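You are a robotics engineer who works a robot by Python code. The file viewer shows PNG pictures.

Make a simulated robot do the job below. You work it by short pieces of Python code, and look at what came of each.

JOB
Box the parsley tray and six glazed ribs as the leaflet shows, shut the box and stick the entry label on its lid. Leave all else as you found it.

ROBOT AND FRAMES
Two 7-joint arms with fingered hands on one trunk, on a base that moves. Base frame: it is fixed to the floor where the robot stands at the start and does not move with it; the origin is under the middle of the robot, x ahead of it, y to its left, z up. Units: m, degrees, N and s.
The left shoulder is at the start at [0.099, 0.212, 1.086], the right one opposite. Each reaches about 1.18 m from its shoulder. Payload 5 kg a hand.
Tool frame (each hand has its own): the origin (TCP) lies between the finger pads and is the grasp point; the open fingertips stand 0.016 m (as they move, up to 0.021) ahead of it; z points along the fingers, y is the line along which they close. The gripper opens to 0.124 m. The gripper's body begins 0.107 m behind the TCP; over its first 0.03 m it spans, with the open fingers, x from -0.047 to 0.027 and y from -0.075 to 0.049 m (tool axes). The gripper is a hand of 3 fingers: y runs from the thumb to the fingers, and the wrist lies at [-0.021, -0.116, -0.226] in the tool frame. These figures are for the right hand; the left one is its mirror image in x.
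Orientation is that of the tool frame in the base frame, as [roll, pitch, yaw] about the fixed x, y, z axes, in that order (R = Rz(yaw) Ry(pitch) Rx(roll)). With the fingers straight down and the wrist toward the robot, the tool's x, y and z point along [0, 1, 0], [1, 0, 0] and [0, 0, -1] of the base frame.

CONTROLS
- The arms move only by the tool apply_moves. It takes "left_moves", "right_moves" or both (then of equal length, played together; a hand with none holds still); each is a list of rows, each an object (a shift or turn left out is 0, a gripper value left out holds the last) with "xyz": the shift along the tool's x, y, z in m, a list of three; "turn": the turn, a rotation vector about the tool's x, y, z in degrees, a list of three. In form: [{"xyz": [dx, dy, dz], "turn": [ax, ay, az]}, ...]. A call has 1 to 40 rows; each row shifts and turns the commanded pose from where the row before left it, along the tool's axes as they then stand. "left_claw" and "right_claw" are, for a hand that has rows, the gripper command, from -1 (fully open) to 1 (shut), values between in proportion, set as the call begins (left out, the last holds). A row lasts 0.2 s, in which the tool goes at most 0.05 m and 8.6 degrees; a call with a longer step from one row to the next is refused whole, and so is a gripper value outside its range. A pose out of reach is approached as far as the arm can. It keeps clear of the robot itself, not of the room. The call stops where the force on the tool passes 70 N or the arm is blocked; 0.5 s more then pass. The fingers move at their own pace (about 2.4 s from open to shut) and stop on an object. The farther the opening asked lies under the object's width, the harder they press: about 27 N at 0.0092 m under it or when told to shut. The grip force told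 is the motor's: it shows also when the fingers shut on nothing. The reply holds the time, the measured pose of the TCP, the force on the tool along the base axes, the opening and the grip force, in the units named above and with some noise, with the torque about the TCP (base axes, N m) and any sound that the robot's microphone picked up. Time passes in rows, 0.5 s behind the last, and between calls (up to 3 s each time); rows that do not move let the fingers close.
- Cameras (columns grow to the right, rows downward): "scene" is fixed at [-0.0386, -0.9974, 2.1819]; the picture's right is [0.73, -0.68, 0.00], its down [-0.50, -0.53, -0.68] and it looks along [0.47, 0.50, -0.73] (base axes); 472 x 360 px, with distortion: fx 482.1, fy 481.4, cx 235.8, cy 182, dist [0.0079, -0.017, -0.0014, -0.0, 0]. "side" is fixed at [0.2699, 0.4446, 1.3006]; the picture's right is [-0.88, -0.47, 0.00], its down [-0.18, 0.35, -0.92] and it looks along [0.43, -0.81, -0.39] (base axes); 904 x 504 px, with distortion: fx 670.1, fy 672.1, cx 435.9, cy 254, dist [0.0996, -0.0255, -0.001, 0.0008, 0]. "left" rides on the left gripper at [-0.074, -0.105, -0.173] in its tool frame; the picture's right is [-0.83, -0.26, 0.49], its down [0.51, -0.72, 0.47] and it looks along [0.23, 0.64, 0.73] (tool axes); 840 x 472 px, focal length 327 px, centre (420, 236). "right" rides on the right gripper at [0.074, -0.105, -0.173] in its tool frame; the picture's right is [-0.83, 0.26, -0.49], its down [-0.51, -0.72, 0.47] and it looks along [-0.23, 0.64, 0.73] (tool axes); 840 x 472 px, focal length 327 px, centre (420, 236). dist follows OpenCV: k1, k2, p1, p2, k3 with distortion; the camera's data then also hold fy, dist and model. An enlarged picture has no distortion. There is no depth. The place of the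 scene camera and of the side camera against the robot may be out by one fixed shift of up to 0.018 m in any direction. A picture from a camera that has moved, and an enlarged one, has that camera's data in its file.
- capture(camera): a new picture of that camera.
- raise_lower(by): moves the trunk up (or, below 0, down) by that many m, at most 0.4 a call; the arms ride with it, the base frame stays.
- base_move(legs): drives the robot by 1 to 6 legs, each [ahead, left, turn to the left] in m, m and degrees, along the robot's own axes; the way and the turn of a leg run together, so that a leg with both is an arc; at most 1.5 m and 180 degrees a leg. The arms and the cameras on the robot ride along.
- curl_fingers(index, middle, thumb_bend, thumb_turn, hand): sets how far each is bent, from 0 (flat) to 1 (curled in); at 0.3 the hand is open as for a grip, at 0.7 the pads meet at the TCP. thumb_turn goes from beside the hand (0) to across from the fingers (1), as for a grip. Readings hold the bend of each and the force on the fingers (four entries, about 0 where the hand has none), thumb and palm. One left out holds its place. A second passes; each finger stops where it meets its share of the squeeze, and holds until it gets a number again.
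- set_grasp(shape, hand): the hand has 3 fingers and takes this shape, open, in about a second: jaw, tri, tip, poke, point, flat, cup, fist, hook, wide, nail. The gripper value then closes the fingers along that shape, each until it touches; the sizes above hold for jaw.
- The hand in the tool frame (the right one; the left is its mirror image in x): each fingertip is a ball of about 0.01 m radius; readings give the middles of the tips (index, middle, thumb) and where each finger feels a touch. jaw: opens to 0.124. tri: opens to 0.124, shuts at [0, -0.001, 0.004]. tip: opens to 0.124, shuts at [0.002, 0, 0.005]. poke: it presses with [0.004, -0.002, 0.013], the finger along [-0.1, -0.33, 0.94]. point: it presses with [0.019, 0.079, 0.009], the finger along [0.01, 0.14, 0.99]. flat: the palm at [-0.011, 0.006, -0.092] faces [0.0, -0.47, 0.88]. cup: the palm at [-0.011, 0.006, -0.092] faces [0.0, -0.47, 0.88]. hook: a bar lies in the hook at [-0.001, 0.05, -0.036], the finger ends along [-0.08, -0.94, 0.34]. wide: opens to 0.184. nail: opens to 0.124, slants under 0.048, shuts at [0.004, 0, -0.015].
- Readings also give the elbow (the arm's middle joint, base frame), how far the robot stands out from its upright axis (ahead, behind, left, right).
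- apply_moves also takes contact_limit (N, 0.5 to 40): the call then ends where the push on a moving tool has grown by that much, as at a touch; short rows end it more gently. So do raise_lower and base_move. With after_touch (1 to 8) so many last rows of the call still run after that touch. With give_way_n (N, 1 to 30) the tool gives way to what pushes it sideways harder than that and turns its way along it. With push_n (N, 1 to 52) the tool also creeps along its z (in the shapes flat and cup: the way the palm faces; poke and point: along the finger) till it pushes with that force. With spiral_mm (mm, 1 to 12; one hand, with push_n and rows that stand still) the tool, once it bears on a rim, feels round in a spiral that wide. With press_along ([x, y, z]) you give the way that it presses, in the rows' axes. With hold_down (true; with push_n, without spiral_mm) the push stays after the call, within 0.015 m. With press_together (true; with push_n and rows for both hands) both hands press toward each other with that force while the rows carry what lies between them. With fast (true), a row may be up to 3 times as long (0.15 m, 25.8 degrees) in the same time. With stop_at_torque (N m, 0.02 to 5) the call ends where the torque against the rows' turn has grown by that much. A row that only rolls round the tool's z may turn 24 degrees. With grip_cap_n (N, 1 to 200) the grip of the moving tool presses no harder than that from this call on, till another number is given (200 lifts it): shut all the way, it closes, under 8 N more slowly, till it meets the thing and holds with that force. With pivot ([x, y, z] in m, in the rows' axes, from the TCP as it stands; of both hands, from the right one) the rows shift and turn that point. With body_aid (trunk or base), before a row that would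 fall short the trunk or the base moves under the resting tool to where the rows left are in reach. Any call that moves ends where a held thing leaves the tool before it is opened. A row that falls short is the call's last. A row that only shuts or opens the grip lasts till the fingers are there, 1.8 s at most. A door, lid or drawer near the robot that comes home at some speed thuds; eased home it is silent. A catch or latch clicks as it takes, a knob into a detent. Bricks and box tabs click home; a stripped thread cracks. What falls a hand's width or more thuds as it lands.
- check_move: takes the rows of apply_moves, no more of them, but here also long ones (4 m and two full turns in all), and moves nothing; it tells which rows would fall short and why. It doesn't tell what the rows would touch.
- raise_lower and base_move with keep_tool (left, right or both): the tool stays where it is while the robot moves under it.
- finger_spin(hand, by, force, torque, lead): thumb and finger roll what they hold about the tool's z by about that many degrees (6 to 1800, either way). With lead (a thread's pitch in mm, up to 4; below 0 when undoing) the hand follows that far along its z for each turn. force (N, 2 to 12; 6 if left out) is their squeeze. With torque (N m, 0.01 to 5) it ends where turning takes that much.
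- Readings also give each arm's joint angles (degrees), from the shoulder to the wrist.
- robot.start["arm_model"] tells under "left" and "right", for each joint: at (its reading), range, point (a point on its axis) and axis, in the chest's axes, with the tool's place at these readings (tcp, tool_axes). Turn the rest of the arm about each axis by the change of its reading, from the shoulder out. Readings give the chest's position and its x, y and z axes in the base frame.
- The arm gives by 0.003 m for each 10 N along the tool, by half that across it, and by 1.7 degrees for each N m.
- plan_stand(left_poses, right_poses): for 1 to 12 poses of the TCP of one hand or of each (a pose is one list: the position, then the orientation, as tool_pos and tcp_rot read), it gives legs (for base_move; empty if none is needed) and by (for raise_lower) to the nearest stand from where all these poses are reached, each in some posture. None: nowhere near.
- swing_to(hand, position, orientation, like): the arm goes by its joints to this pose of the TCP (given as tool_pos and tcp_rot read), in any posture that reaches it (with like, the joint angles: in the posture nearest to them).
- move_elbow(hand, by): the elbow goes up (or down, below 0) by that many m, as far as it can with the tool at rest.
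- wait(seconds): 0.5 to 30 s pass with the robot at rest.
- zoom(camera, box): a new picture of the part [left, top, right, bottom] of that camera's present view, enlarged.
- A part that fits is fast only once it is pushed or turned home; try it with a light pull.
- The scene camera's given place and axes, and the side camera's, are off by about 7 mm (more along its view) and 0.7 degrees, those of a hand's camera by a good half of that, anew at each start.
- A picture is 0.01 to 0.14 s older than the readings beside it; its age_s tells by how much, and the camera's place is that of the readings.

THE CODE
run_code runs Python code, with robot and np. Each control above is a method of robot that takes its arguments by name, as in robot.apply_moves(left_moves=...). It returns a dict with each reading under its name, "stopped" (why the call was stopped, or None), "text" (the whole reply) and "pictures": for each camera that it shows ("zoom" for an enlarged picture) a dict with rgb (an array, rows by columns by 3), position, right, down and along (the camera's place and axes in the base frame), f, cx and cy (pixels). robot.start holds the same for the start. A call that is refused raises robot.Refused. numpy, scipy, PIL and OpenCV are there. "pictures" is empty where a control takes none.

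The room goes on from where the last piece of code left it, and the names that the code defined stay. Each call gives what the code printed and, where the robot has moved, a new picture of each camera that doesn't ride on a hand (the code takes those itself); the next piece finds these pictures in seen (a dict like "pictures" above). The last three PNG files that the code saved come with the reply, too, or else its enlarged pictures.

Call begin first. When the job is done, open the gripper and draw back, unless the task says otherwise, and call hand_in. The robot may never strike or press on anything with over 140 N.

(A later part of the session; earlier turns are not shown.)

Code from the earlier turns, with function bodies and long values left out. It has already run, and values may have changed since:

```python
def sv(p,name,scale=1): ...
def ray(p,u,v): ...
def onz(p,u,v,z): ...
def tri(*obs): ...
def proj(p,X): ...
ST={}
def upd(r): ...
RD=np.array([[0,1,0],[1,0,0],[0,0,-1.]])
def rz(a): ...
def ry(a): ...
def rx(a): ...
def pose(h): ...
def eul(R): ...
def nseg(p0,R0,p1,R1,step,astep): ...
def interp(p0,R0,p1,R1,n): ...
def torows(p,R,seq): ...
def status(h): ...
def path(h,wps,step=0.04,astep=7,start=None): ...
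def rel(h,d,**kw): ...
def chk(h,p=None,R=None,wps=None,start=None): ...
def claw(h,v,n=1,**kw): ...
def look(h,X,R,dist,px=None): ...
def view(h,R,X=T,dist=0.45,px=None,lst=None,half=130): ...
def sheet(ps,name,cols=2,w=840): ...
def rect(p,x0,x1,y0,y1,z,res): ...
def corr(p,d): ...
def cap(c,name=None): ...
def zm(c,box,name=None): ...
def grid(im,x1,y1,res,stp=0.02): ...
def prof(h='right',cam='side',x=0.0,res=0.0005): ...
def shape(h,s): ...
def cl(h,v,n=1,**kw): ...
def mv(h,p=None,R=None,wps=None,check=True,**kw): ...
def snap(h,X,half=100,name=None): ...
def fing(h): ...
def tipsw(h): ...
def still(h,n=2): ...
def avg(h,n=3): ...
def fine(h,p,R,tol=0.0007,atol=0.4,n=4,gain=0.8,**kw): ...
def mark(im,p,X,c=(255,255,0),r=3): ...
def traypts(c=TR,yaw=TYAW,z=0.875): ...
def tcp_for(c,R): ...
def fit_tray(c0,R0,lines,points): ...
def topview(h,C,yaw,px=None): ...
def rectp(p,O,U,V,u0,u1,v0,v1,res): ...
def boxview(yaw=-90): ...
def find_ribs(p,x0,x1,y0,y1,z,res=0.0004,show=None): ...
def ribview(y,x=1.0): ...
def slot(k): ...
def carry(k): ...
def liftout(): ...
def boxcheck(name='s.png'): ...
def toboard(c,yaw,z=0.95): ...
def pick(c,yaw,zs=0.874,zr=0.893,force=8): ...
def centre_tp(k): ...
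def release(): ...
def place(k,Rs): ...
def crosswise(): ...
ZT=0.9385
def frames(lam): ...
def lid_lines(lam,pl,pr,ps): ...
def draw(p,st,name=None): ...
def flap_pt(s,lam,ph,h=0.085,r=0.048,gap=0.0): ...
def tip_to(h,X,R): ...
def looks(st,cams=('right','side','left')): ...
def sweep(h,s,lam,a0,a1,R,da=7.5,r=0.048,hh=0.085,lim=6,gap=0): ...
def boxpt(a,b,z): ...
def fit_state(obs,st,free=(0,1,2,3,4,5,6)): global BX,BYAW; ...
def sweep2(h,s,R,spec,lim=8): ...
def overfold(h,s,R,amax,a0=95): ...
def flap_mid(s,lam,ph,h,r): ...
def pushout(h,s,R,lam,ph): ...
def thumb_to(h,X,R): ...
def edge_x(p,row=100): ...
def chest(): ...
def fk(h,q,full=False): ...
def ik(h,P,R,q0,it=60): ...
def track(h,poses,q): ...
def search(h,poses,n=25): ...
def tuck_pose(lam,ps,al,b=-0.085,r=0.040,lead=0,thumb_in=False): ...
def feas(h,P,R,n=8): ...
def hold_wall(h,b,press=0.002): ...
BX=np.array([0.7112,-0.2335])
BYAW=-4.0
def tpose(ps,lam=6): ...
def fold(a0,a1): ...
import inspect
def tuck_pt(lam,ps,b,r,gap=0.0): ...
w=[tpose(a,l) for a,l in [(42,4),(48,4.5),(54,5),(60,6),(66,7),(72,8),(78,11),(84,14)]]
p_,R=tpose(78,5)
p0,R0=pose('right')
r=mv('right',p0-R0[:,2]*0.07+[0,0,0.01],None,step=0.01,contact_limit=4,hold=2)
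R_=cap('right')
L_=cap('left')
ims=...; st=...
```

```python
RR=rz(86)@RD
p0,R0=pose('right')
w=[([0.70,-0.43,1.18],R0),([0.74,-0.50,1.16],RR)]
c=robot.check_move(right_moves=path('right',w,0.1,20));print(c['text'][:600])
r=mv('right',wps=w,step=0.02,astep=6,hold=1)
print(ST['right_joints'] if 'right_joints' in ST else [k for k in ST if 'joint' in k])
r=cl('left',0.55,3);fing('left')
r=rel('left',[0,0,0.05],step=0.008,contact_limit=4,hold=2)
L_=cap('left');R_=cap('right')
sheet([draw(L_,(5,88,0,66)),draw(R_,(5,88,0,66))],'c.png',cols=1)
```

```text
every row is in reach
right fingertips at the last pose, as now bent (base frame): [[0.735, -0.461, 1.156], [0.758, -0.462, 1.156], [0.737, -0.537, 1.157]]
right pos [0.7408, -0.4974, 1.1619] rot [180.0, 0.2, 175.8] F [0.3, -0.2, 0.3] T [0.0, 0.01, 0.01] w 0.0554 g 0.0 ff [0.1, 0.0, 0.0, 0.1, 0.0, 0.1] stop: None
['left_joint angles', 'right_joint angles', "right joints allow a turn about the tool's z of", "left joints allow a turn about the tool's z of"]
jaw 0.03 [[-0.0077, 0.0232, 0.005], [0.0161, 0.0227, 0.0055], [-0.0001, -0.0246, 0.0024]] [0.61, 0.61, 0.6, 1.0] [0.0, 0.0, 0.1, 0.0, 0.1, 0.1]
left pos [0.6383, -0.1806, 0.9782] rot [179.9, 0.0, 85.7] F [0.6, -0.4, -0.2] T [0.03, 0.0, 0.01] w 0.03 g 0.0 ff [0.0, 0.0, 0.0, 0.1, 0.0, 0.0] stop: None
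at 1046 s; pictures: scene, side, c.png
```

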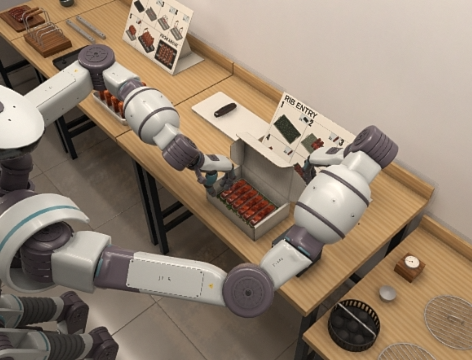

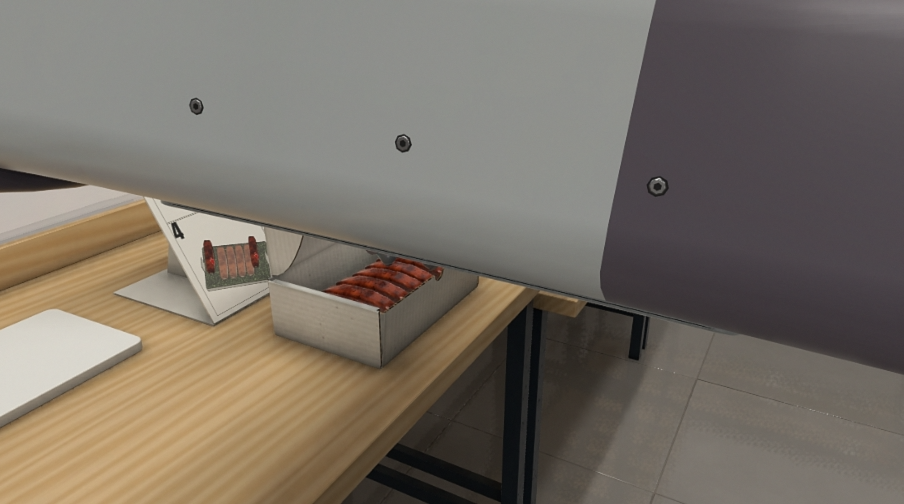

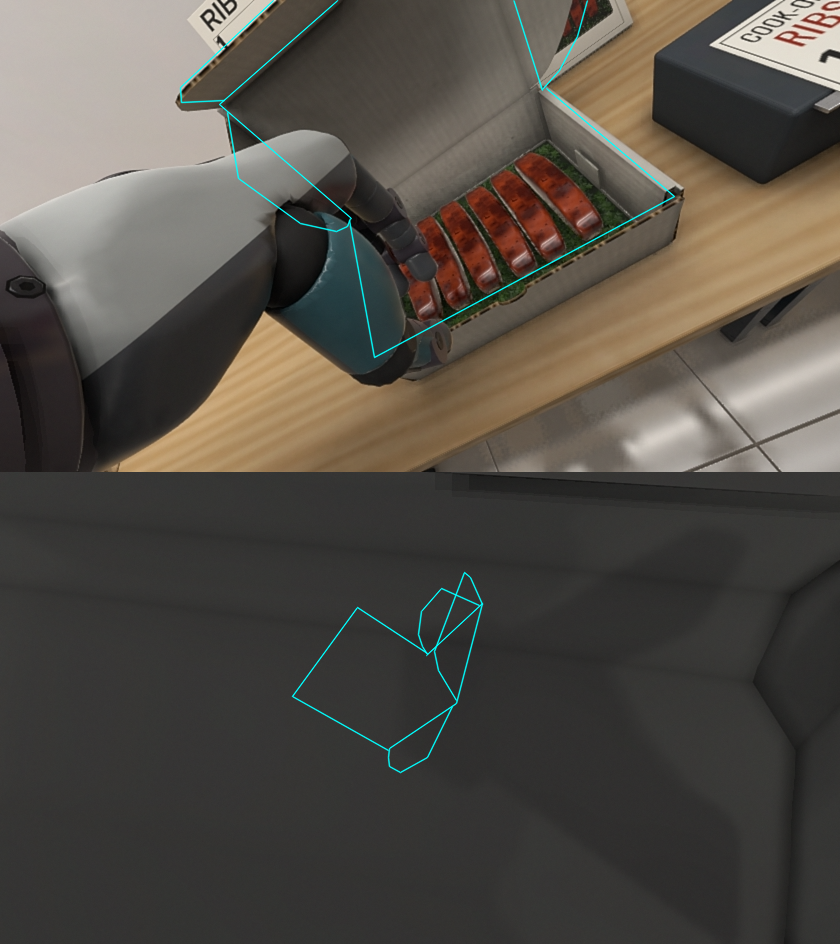

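```python
print(ST['right_joint angles'],ST['right_elbow'],ST['left_joint angles'],ST['left_elbow'])
print([(j['range']) for j in robot.start['arm_model']['right']['joints']] if 'joints' in robot.start['arm_model']['right'] else robot.start['arm_model']['right'])
r=upd(robot.move_elbow(hand='right',by=0.35));print(r['text'][:200])
print(ST['right_joint angles'],ST['right_elbow']);status('right')
R_=cap('right');sv(draw(R_,(5,88,0,66)),'c.png')
```

```text
[103.2, 55.6, -40.9, 67.6, 105.0, -109.7, -67.2] [0.3583, -0.5916, 1.1819] [123.3, 13.4, -98.4, 111.6, 54.9, -85.2, 97.8] [0.545, 0.2875, 1.2673]
{'at': [27.97, 83.43, 44.53, 114.21, 85.45, -91.1, 19.51], 'range': [[-66.0, 170.0], [-23.0, 147.0], [-147.0, 147.0], [2.0, 144.0], [-164.0, 164.0], [-115.0, 115.0], [-172.0, 172.0]], 'point': [[0.02, -0.128, 0.0], [0.02, -0.2117, 0.0], [0.0277, -0.3543, -0.0145], [0.0566, -0.6899, -0.0143], [0.0987, -0.6764, 0.1247], [0.1751, -0.576, 0.3972], [0.2277, -0.576, 0.3812]], 'axis': [[0.0, -1.0, 0.0], [-0.8832, 0.0, -0.4689], [0.0537, -0.9934, -0.1011], [-0.9515, -0.0816, 0.2967], [0.2543, 0.3342, 0.9075], [0.0972, -0.9425, 0.3198], [0.9572, 0.0005, -0.2896]], 'slides': [False, False, False, False, False, False, False], 'tcp': [0.4016, -0.5546, 0.2834], 'tool_axes': [[-0.0005, 1.0, -0.0002], [0.8073, 0.0006, 0.5901], [0.5901, 0.0001, -0.8073]]}
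time: 1049.1
left_tool_pos: [0.6379, -0.1794, 0.9791]
left_tcp_rot: [179.9, 0.0, 85.7]
left_force: [0.2, 0.6, -0.4]
left_torque: [0.01, 0.01, 0.0]
left_gripper_width: 0.03
left_grip_force: 0.1
left_sh
[160.9, 54.3, -143.4, 67.5, 155.1, -82.8, -89.4] [0.3109, -0.5881, 1.4115]
right pos [0.7409, -0.496, 1.1589] rot [180.0, 0.2, 175.8] F [-0.4, 0.1, 1.0] T [-0.02, -0.02, 0.0] w 0.0554 g 0.1 ff [0.1, 0.0, 0.0, 0.0, 0.0, 0.0] stop: None
at 1049 s; pictures: scene, side, c.png
```

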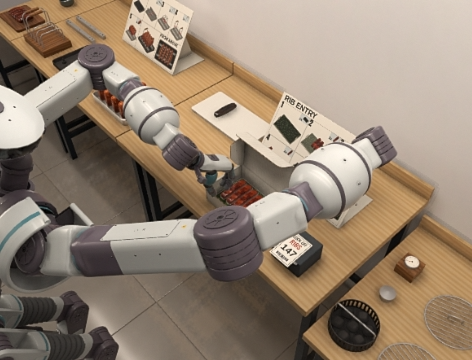

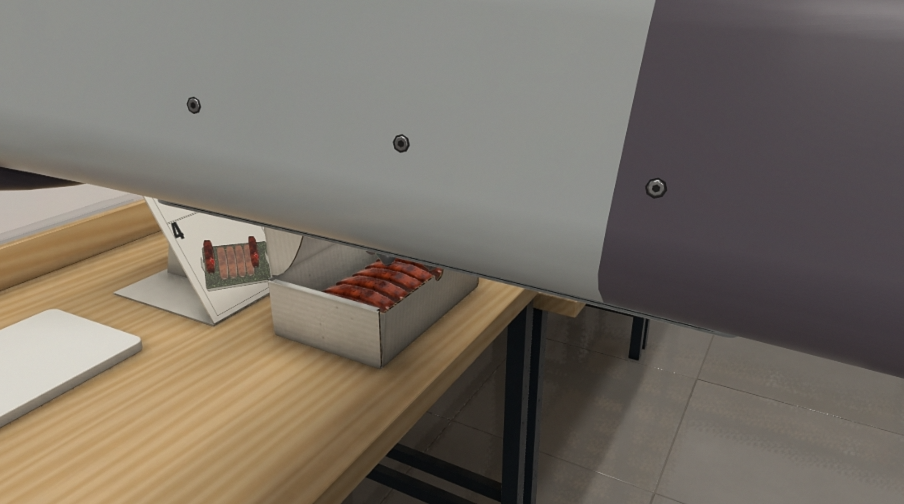

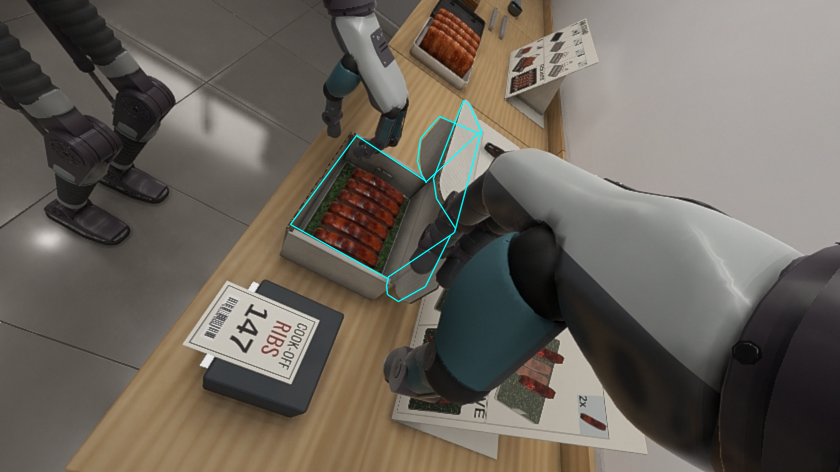

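```python
zb=zm('right',[250,110,490,320],'a.png')
zlab=zm('right',[160,260,380,430],'b.png')
zl=zm('left',[400,40,740,400],'c.png')
print(zb['rgb'].shape,zlab['rgb'].shape,zl['rgb'].shape)
```

```text
(472, 840, 3) (472, 840, 3) (472, 840, 3)
at 1049 s; pictures: a.png, b.png, c.png
```

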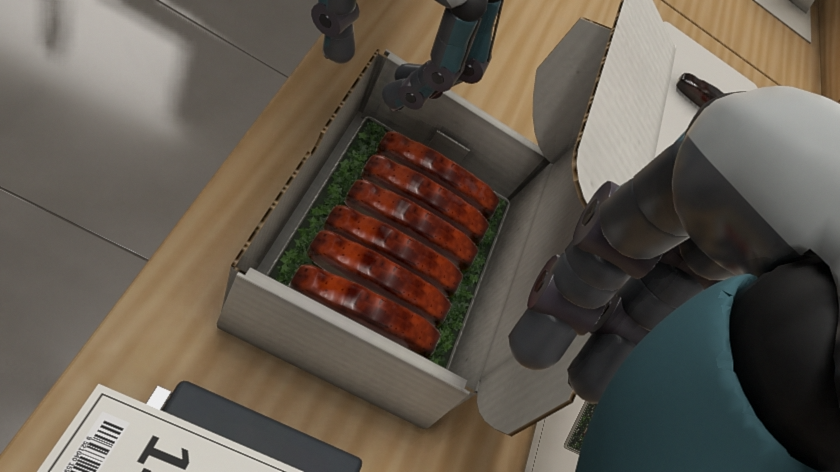

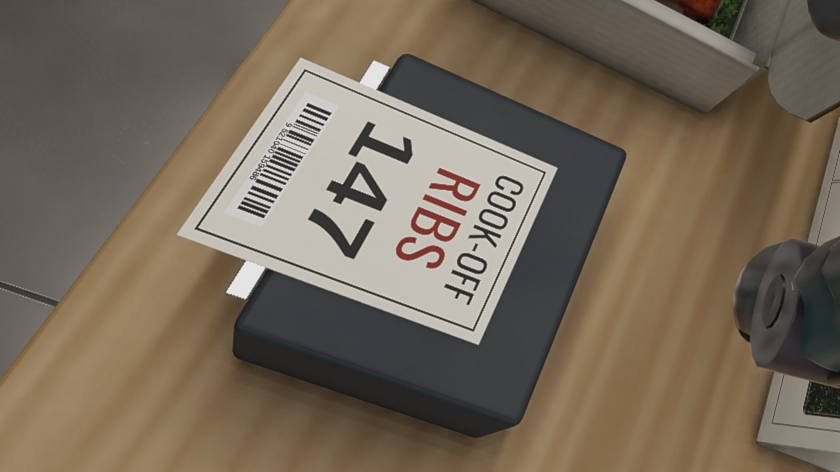

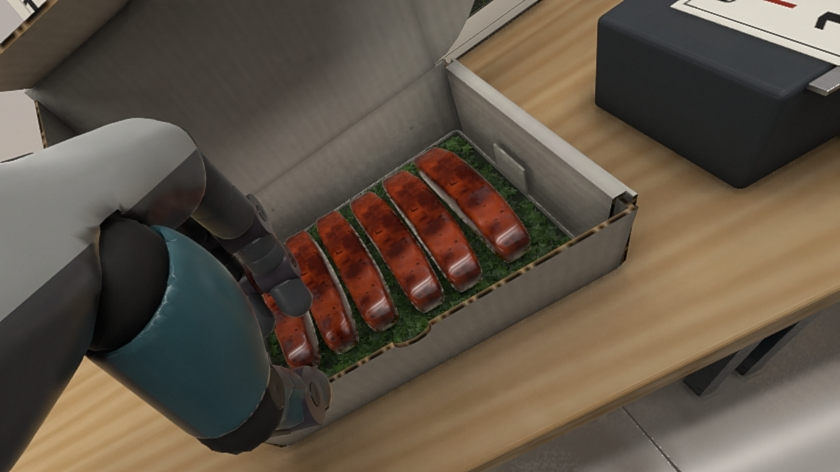

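```python
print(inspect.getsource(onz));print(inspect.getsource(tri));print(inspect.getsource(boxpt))
for p,pts in((zb,[(233,266),(380,50),(240,272),(465,391),(543,158),(388,53)]),(zl,[(634,205),(335,378),(412,335),(637,196),(457,60)])):
    for uv in pts:
        X=onz(p,uv,ZT);print(uv,X,(rz(BYAW).T@(X-np.array([*BX,ZT])))[:2])
LABOBS=[(zlab,[(301,58),(558,168),(478,345),(177,235)])]
for uv in LABOBS[0][1]:print('label',onz(zlab,uv,0.94))
print(tri([(zlab,(558,168)),(zl,(671,6))]))
```

```text
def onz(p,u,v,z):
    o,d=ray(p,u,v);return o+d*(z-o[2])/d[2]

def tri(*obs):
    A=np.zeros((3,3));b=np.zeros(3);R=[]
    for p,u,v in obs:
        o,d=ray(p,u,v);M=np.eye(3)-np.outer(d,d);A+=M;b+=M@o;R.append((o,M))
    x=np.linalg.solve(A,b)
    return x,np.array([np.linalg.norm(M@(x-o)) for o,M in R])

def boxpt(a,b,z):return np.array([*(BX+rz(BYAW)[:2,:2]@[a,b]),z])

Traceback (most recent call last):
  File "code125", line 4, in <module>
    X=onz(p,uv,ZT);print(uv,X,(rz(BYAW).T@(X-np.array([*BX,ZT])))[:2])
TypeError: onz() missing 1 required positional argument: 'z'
at 1049 s; pictures: none, as the robot has not moved
```

```python
for p,pts in((zb,[(233,266),(380,50),(240,272),(465,391),(543,158),(388,53)]),(zl,[(634,205),(335,378),(412,335),(637,196),(457,60)])):
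    for uv in pts:
        X=onz(p,*uv,ZT);print(uv,X,(rz(BYAW).T@(X-np.array([*BX,ZT])))[:2])
LABOBS=[(zlab,[(301,58),(558,168),(478,345),(177,235)])]
for uv in LABOBS[0][1]:print('label',onz(zlab,*uv,0.94))
print(tri((zlab,558,168),(zl,671,6)))
```

```text
(233, 266) [ 0.6259 -0.3509  0.9385] [-0.0769 -0.1231]
(380, 50) [ 0.6357 -0.1123  0.9385] [-0.0838  0.1156]
(240, 272) [ 0.6311 -0.3526  0.9385] [-0.0716 -0.1244]
(465, 391) [ 0.7871 -0.36    0.9385] [ 0.0845 -0.1209]
(543, 158) [ 0.7932 -0.1233  0.9385] [0.0741 0.1156]
(388, 53) [ 0.6421 -0.1104  0.9385] [-0.0775  0.118 ]
(634, 205) [ 0.6256 -0.3468  0.9385] [-0.0775 -0.119 ]
(335, 378) [ 0.63   -0.1805  0.9385] [-0.0847  0.0472]
(412, 335) [ 0.628  -0.228   0.9385] [-0.0834 -0.0003]
(637, 196) [ 0.6286 -0.3509  0.9385] [-0.0742 -0.1229]
(457, 60) [ 0.7848 -0.3578  0.9385] [ 0.0821 -0.1189]
label [ 0.601  -0.4473  0.94  ]
label [ 0.714  -0.4489  0.94  ]
label [ 0.7123 -0.5245  0.94  ]
label [ 0.5996 -0.5225  0.94  ]
(array([ 0.7145, -0.4478,  0.9372]), array([0.0001, 0.0001]))
at 1049 s; pictures: none, as the robot has not moved
```

```python
BX=np.array([0.7083,-0.2338]);BYAW=-2.4
hold_wall('left',-0.045)
shape('right','point');upd(robot.curl_fingers(hand='right',index=0));upd(robot.curl_fingers(hand='right',index=0));fing('right')
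L_=cap('left');R_=cap('right')
sheet([draw(L_,(5.5,88,0,66)),draw(R_,(5.5,88,0,66))],'c.png',cols=1)
```

```text
fine err mm [ 0.8157 -0.3183  0.1   ] deg 0.24 F [-1.1, -0.3, -0.2]
fine err mm [-0.2843 -0.1183  0.1   ] deg 0.33 F [-0.2, 0.5, 0.4]
[[-0.0118, 0.0014, 0.0064], [0.0161, 0.0001, 0.0048], [-0.0007, -0.0023, 0.0017]]
left pos [0.628, -0.275, 0.9305] rot [179.8, 0.1, 88.1] F [1.9, 3.8, 3.1] T [-0.01, -0.13, 0.08] w 0.0 g 26.7 ff [19.4, 7.9, 0.0, 0.1, 25.3, 0.0] stop: None
fingers 0.0663 [[0.0158, 0.1175, -0.0311], [-0.0142, -0.0083, -0.0704], [0.0228, 0.0369, -0.0311]] [0.0, 1.0, 1.0, 0.87] [0.0, 0.0, 0.1, 0.0, 0.0, 0.1]
at 1060 s; pictures: scene, side, c.png
```

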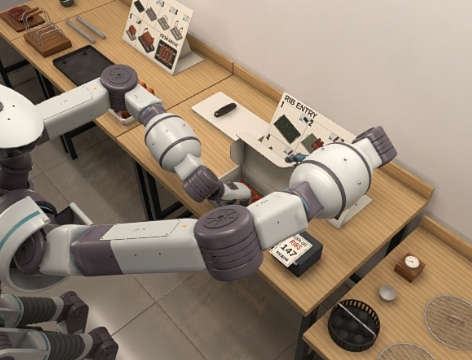

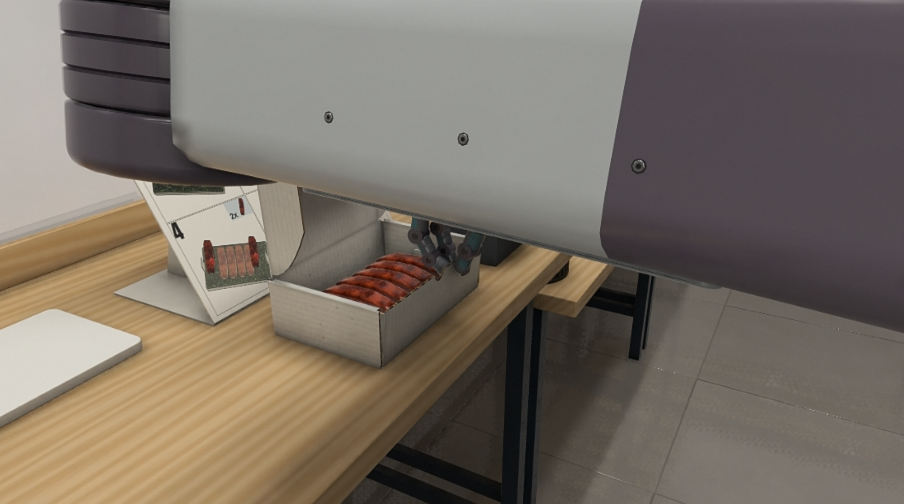

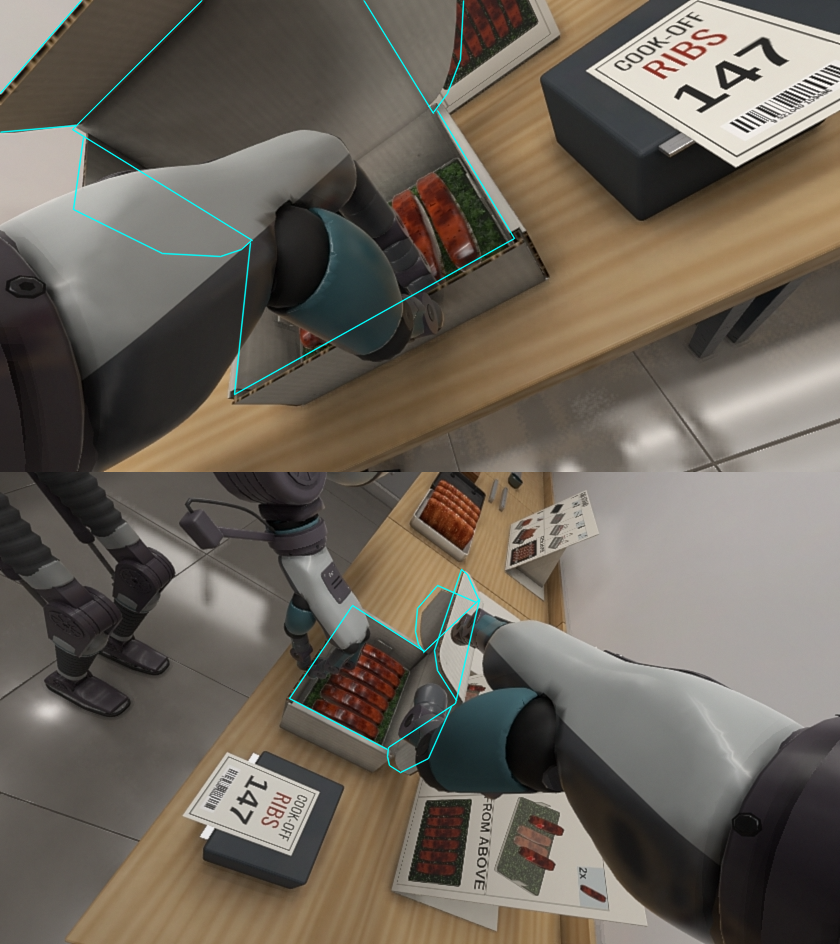

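```python
RR=rz(87.6)@RD
X0=flap_pt(-1,5.5,0,0.048,0.043,0.010);print(X0)
w=[(tip_to('right',[0.76,-0.46,1.17],RR),RR),(tip_to('right',[X0[0]+0.005,-0.45,1.08],RR),RR),(tip_to('right',X0+[0.005,-0.05,0.0],RR),RR)]
r=mv('right',wps=w,step=0.025,hold=1)
r=mv('right',tip_to('right',X0,RR),RR,step=0.008,contact_limit=3,hold=1)
print(ST['right_joint angles'],ST['right_elbow'],tipsw('right'))
L_=cap('left');R_=cap('right')
sheet([draw(L_,(5.5,88,0,66)),draw(R_,(5.5,88,0,66))],'c.png',cols=1)
```

```text
[ 0.806  -0.3935  0.9841]
right pos [0.8196, -0.5642, 0.9553] rot [-179.9, 0.0, 177.6] F [-1.0, 0.6, 0.7] T [0.01, -0.01, 0.01] w 0.0664 g 0.0 ff [0.0, 0.0, 0.0, 0.0, 0.0, 0.0] stop: None
right pos [0.8184, -0.5124, 0.9511] rot [-179.9, 0.0, 177.6] F [-0.1, 0.1, 0.4] T [0.03, 0.02, -0.02] w 0.0687 g 0.1 ff [0.4, 0.0, 0.0, 0.0, 0.1, 0.0] stop: None
[121.6, 50.8, -108.3, 47.9, 139.4, -83.5, -97.4] [0.4024, -0.5605, 1.237] [[ 0.8074 -0.39    0.9829]
 [ 0.8322 -0.5212  1.0215]
 [ 0.7968 -0.4749  0.9807]]
at 1067 s; pictures: scene, side, c.png
```

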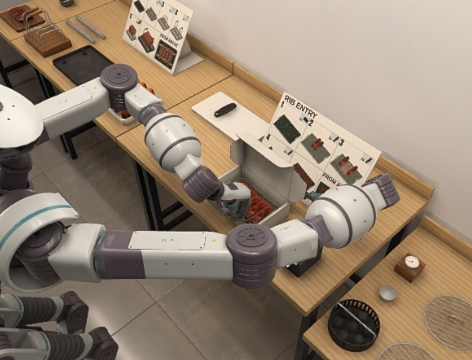

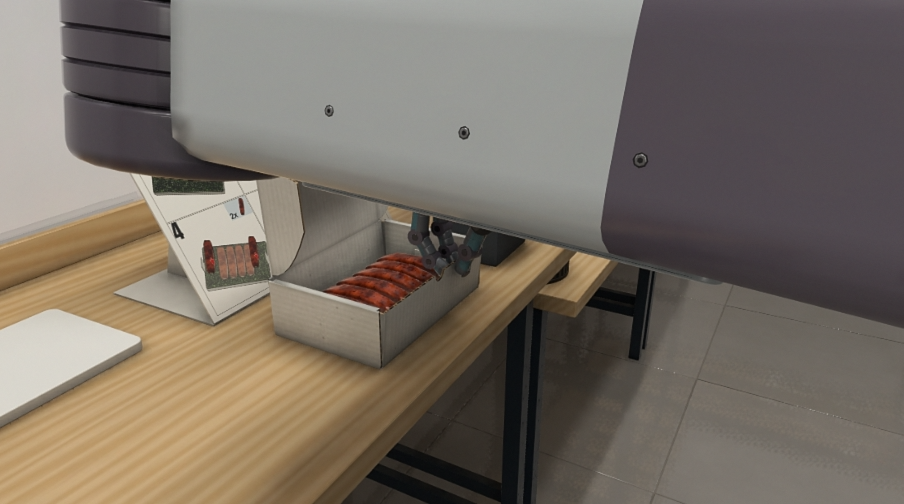

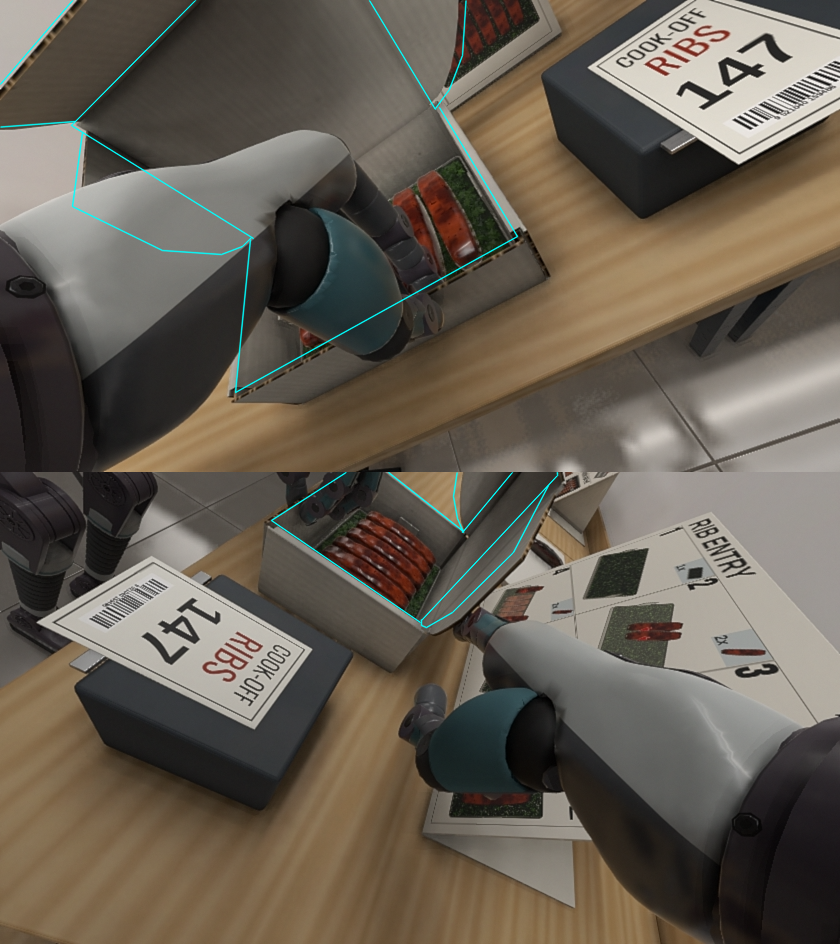

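```python
r=sweep2('right',-1,RR,[(5,0,0.05,0.043,0),(3,12,0.05,0.043,0),(1,24,0.05,0.043,0),(0,36,0.05,0.043,0),(0,48,0.052,0.043,0),(0,60,0.055,0.044,0),(0,70,0.06,0.045,0)],lim=8)
print(r.get('right_mean force'),r.get('right_touch'));status('left')
L_=cap('left');R_=cap('right')
sheet([draw(L_,(0,88,70,66)),draw(R_,(0,88,70,66))],'c.png',cols=1)
```

```text
right pos [0.7531, -0.4991, 0.9651] rot [-179.8, 0.1, 177.7] F [0.1, -1.4, -1.1] T [-0.02, 0.01, -0.05] w 0.0658 g 0.8 ff [1.6, 0.0, 0.1, 0.0, 0.0, 0.0] stop: None
[-0.25, -1.72, -0.3] [[0.0124, 0.1278, -0.0257], None, None]
left pos [0.6265, -0.2754, 0.9288] rot [179.9, 0.0, 88.0] F [-1.1, 1.9, 4.9] T [0.02, -0.09, 0.05] w 0.0 g 26.9 ff [18.8, 6.5, 0.0, 0.0, 26.3, 0.0] stop: None
at 1072 s; pictures: scene, side, c.png
```

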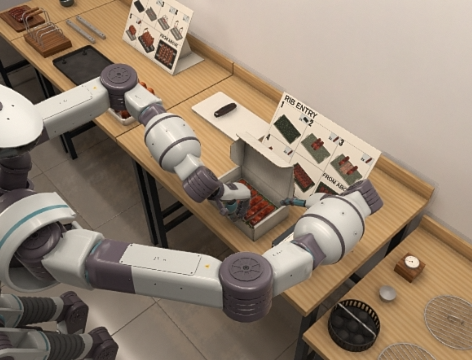

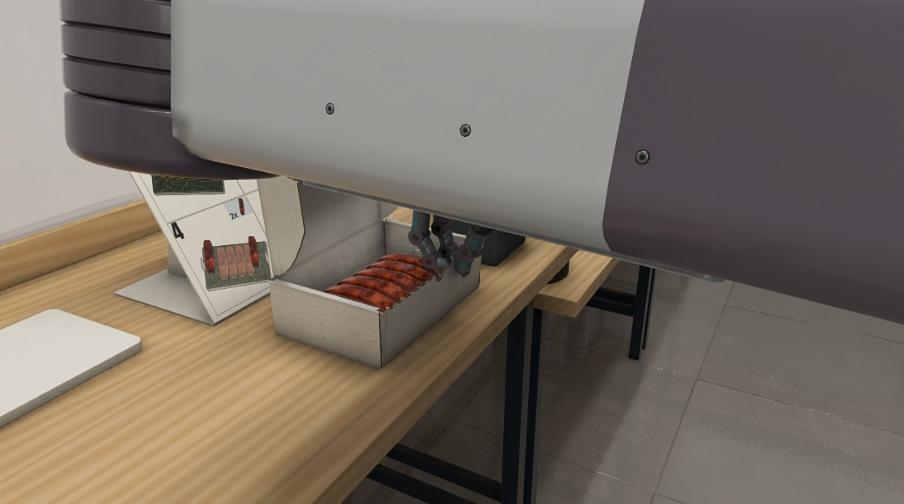

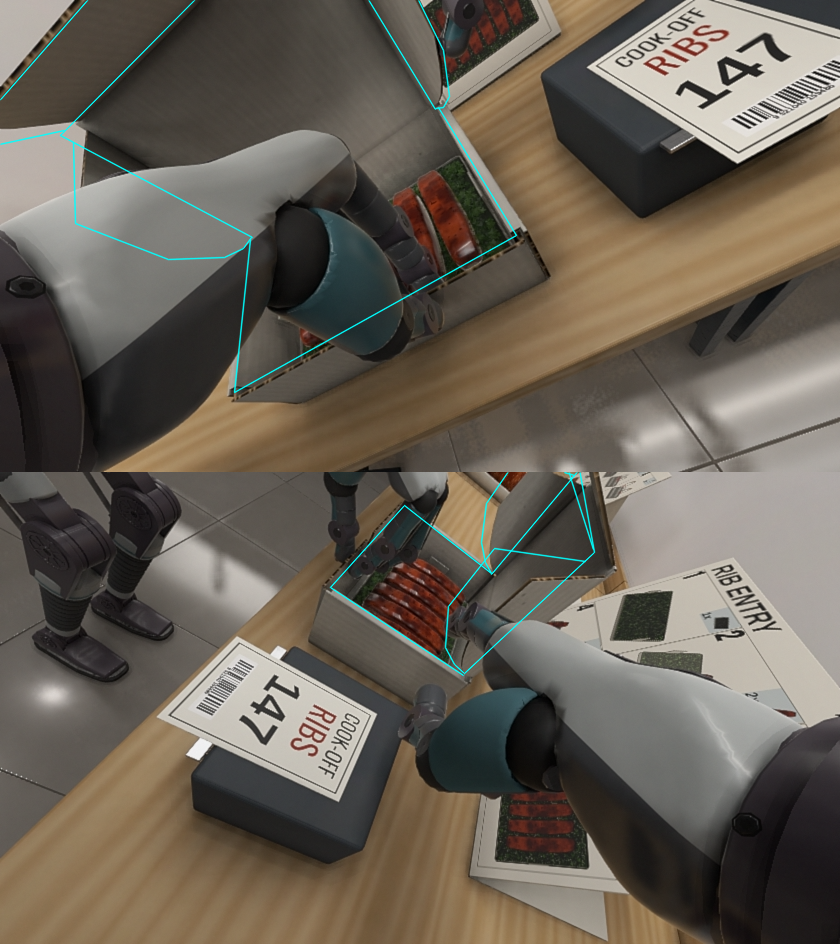

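```python
r=sweep2('right',-1,RR,[(5,64,0.07,0.046,0),(5,76,0.075,0.046,0),(5,88,0.075,0.046,0),(5,100,0.075,0.046,0),(5,115,0.075,0.046,0)],lim=8)
print(r.get('right_mean force'),r.get('right_touch'));status('left')
L_=cap('left');R_=cap('right')
sheet([draw(L_,(5.5,88,113,66)),draw(R_,(5.5,88,113,66))],'c.png',cols=1)
```

```text
right pos [0.7461, -0.4579, 0.9905] rot [179.6, -0.2, 177.7] F [-0.8, 0.7, 0.2] T [0.01, -0.01, -0.03] w 0.0663 g 0.0 ff [0.1, 0.1, 0.0, 0.0, 0.0, 0.0] stop: None
[-0.02, -0.26, 0.07] None
left pos [0.627, -0.2759, 0.929] rot [179.9, 0.1, 87.9] F [1.0, -1.3, 0.7] T [-0.01, -0.08, 0.03] w 0.0 g 27.4 ff [20.5, 5.7, 0.0, 0.0, 25.4, 0.0] stop: None
at 1075 s; pictures: scene, side, c.png
```

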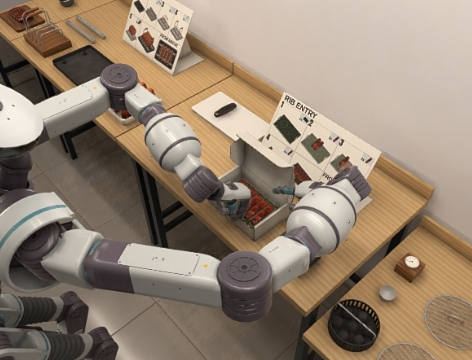

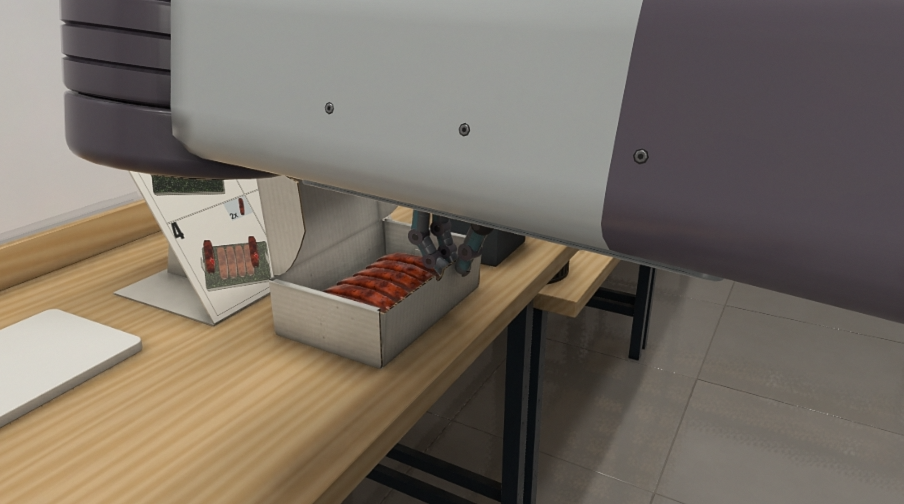

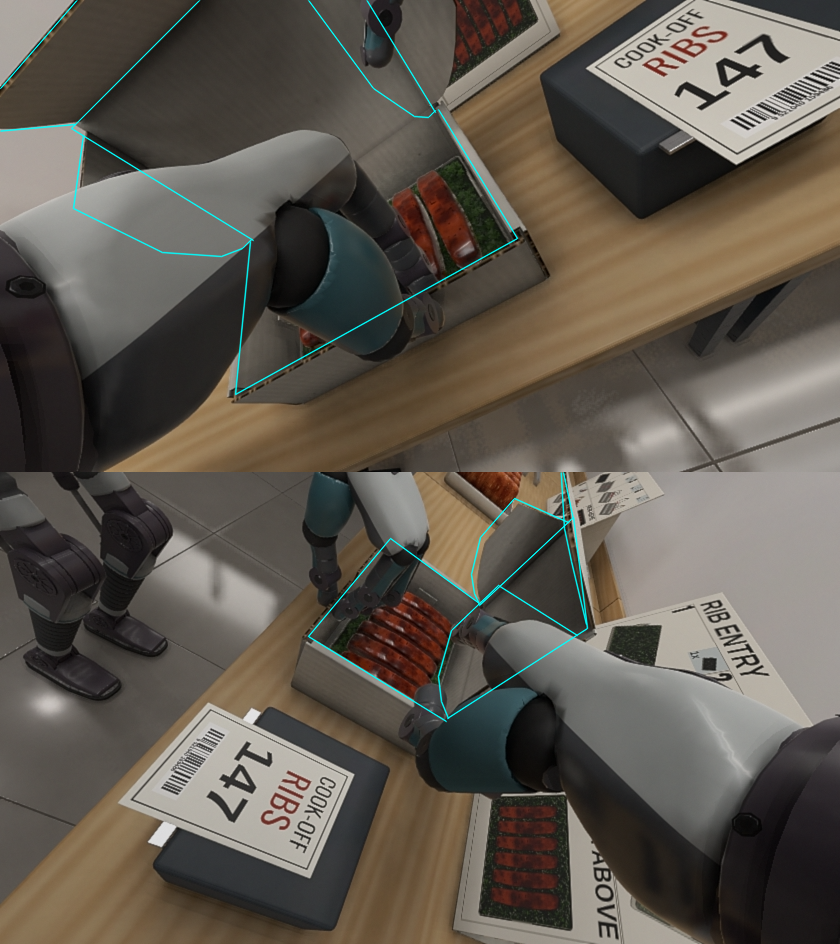

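```python
print(tipsw('right'))
r=rel('right',[-0.008,0,0],step=0.008,contact_limit=3,quiet=True)
r=rel('right',[0,-0.115,0],step=0.012,contact_limit=3,hold=2)
print(tipsw('right'))
L_=zm('left',[330,0,570,135]);R_=zm('right',[380,0,660,210])
sheet([draw(L_,(5.5,88,20,66)),draw(R_,(5.5,88,20,66))],'c.png',cols=1)
```

```text
[[ 0.7352 -0.3391  1.0217]
 [ 0.7602 -0.4673  1.0608]
 [ 0.7245 -0.4207  1.0205]]
right pos [0.7369, -0.5745, 0.9917] rot [179.6, -0.2, 177.7] F [-0.7, -0.1, 0.9] T [0.0, 0.03, -0.03] w 0.0663 g 0.1 ff [0.0, 0.0, 0.1, 0.0, 0.0, 0.0] stop: None
[[ 0.7262 -0.455   1.0224]
 [ 0.751  -0.5839  1.062 ]
 [ 0.7153 -0.5373  1.0217]]
at 1081 s; pictures: scene, side, c.png
```

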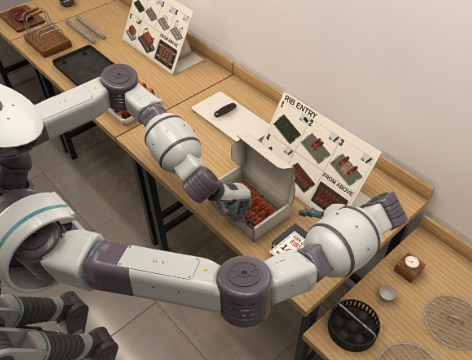

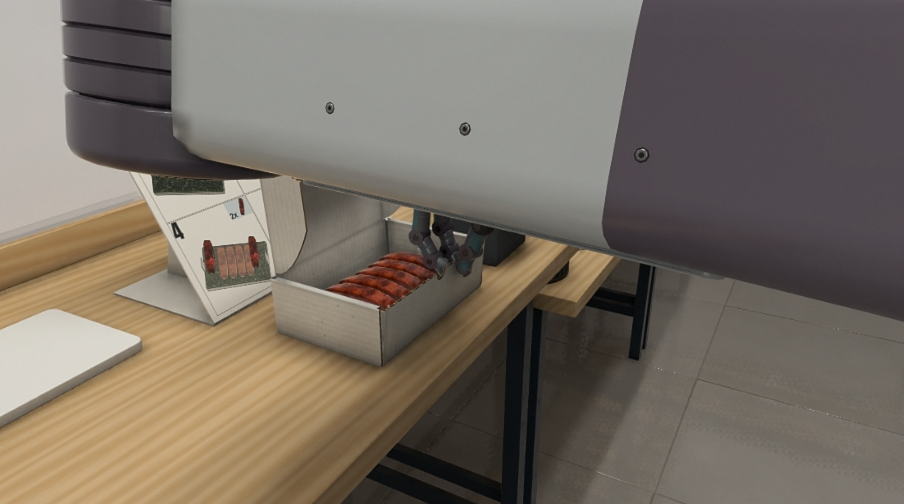

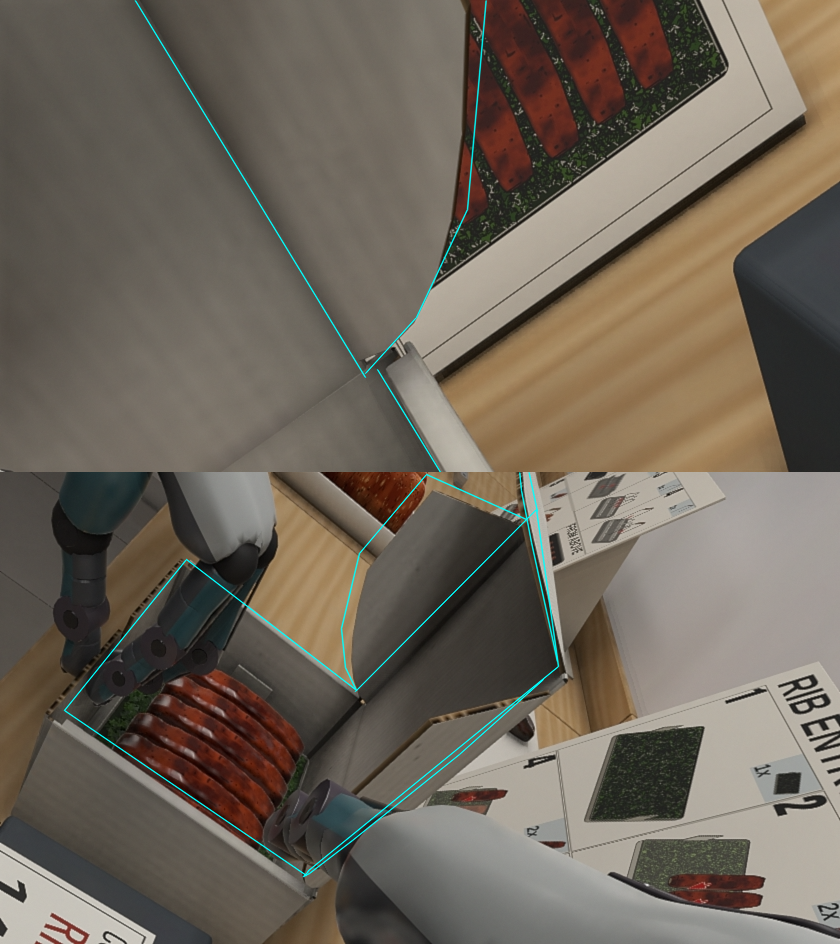

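```python
X0=flap_pt(-1,5,22,0.088,0.038,0.004);print(X0)
w=[(tip_to('right',[X0[0]+0.003,-0.45,X0[2]],RR),RR)]
r=mv('right',wps=w,step=0.02,hold=1,quiet=True)
r=mv('right',tip_to('right',X0,RR),RR,step=0.008,contact_limit=3,hold=1);print(tipsw('right')[0],r.get('right_touch'))
r=sweep2('right',-1,RR,[(4,35,0.088,0.038,0),(3,48,0.088,0.038,0),(3,60,0.088,0.038,0),(3,75,0.088,0.038,0),(4,90,0.088,0.038,0)],lim=8)
print(r.get('right_mean force'),r.get('right_touch'),tipsw('right')[0]);fing('right');status('left')
L_=zm('left',[280,0,570,163]);R_=zm('right',[380,20,680,230])
sheet([draw(L_,(4,88,90,66)),draw(R_,(4,88,90,66))],'c.png',cols=1)
```

```text
[ 0.7878 -0.3914  1.026 ]
right pos [0.7996, -0.5106, 0.9944] rot [180.0, 0.1, 177.6] F [0.0, -0.4, 0.3] T [0.02, -0.01, 0.02] w 0.0663 g 0.0 ff [0.1, 0.0, 0.1, 0.0, 0.1, 0.1] stop: None
[ 0.789  -0.3908  1.0242] None
right pos [0.7583, -0.4822, 0.9985] rot [-179.5, -0.2, 177.6] F [-0.2, -2.6, -0.9] T [-0.01, 0.01, 0.02] w 0.0685 g 0.5 ff [2.2, 0.0, 0.0, 0.1, 0.0, 0.0] stop: None
[0.77, -1.91, -0.16] [[0.0147, 0.1313, -0.0309], None, None] [ 0.7486 -0.3609  1.029 ]
fingers 0.0685 [[0.0149, 0.1205, -0.0315], [-0.0142, -0.0083, -0.0704], [0.0232, 0.0365, -0.0297]] [0.0, 1.0, 1.0, 0.87] [2.2, 0.0, 0.0, 0.1, 0.0, 0.0]
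left pos [0.628, -0.275, 0.9279] rot [179.8, 0.1, 88.0] F [0.5, 1.6, 0.4] T [-0.04, -0.11, 0.04] w 0.0 g 27.3 ff [20.8, 5.0, 0.0, 0.0, 25.8, 0.0] stop: None
at 1089 s; pictures: scene, side, c.png
```

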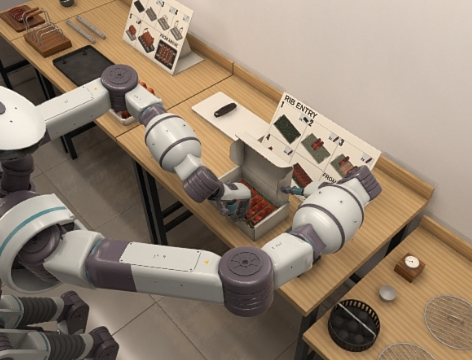

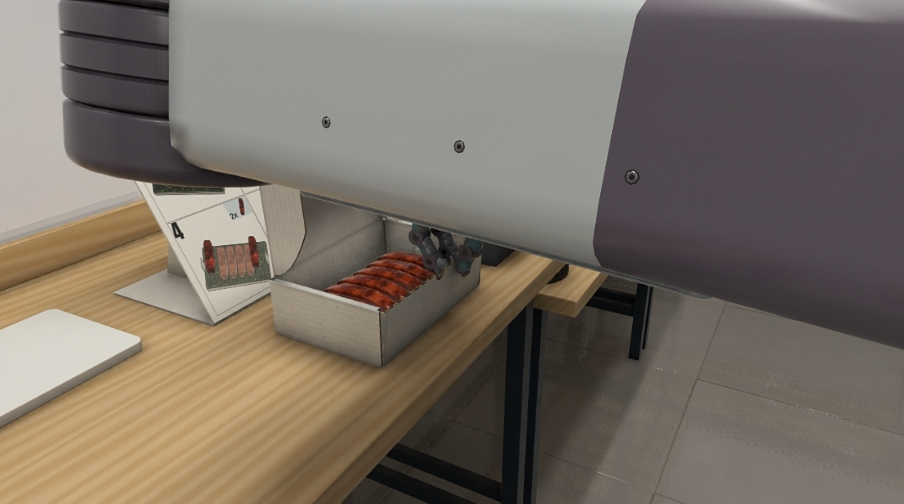

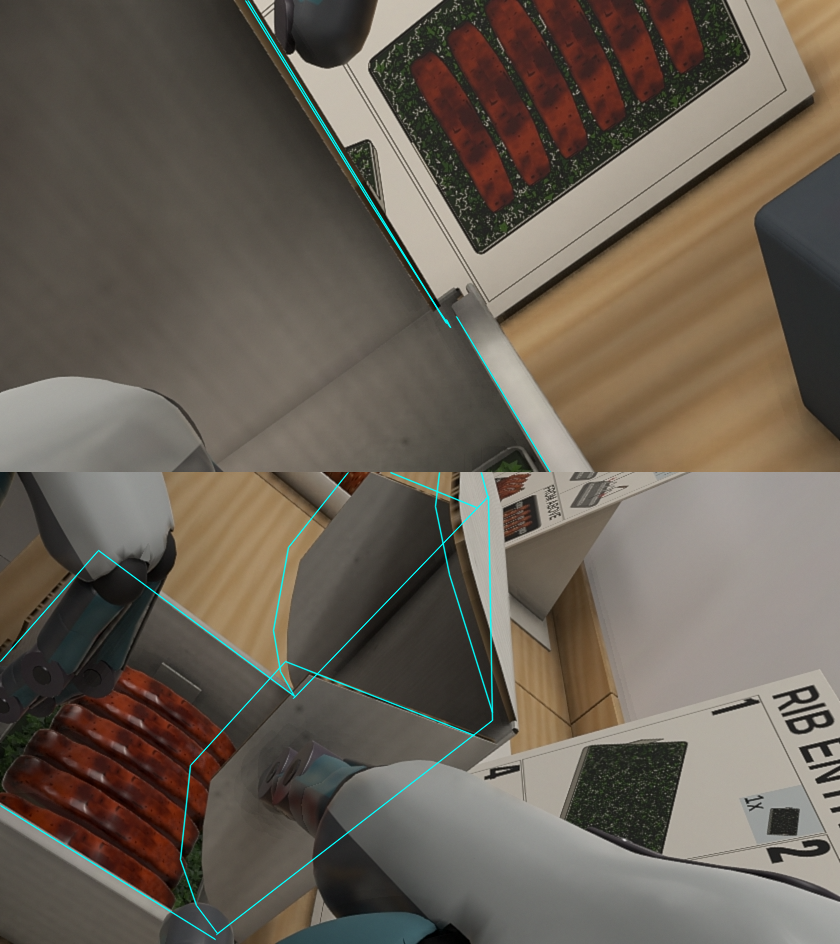

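```python
def ofr(amax,a0=90):
    spec=[(6,a,0.088,0.040,0) for a in np.linspace(a0,amax,4)]
    r=sweep2('right',-1,RR,spec);print(r.get('right_mean force'),r.get('right_touch'),tipsw('right')[0])
    z1=zm('left',[250,0,540,163])
    r=sweep2('right',-1,RR,[(6,100,0.088,0.040,0),(6,80,0.088,0.040,0.0),(6,70,0.088,0.040,0.012)]);print(r.get('right_mean force'),r.get('right_touch'))
    z2=zm('left',[250,0,540,163])
    return z1,z2
z1,z2=ofr(118)
sheet([draw(z1,(6,88,118,66)),draw(z2,(6,88,80,66))],'c.png',cols=1)
```

```text
right pos [0.7579, -0.4634, 1.0003] rot [179.9, 0.1, 177.8] F [-0.3, -2.4, 0.7] T [0.0, 0.0, 0.04] w 0.0635 g 0.1 ff [1.4, 0.0, 0.1, 0.0, 0.0, 0.1] stop: None
[-0.67, -1.04, -0.06] [[0.0019, 0.1251, -0.0246], None, None] [ 0.7551 -0.3499  1.0235]
right pos [0.7617, -0.4971, 1.0041] rot [179.7, 0.1, 177.5] F [-1.2, 0.1, 0.7] T [0.08, -0.04, 0.14] w 0.0672 g 0.4 ff [1.2, 0.0, 0.0, 0.0, 0.0, 0.1] stop: None
[-0.5, 0.38, 0.12] [[0.0106, 0.1143, -0.0336], None, None]
at 1095 s; pictures: scene, side, c.png
```

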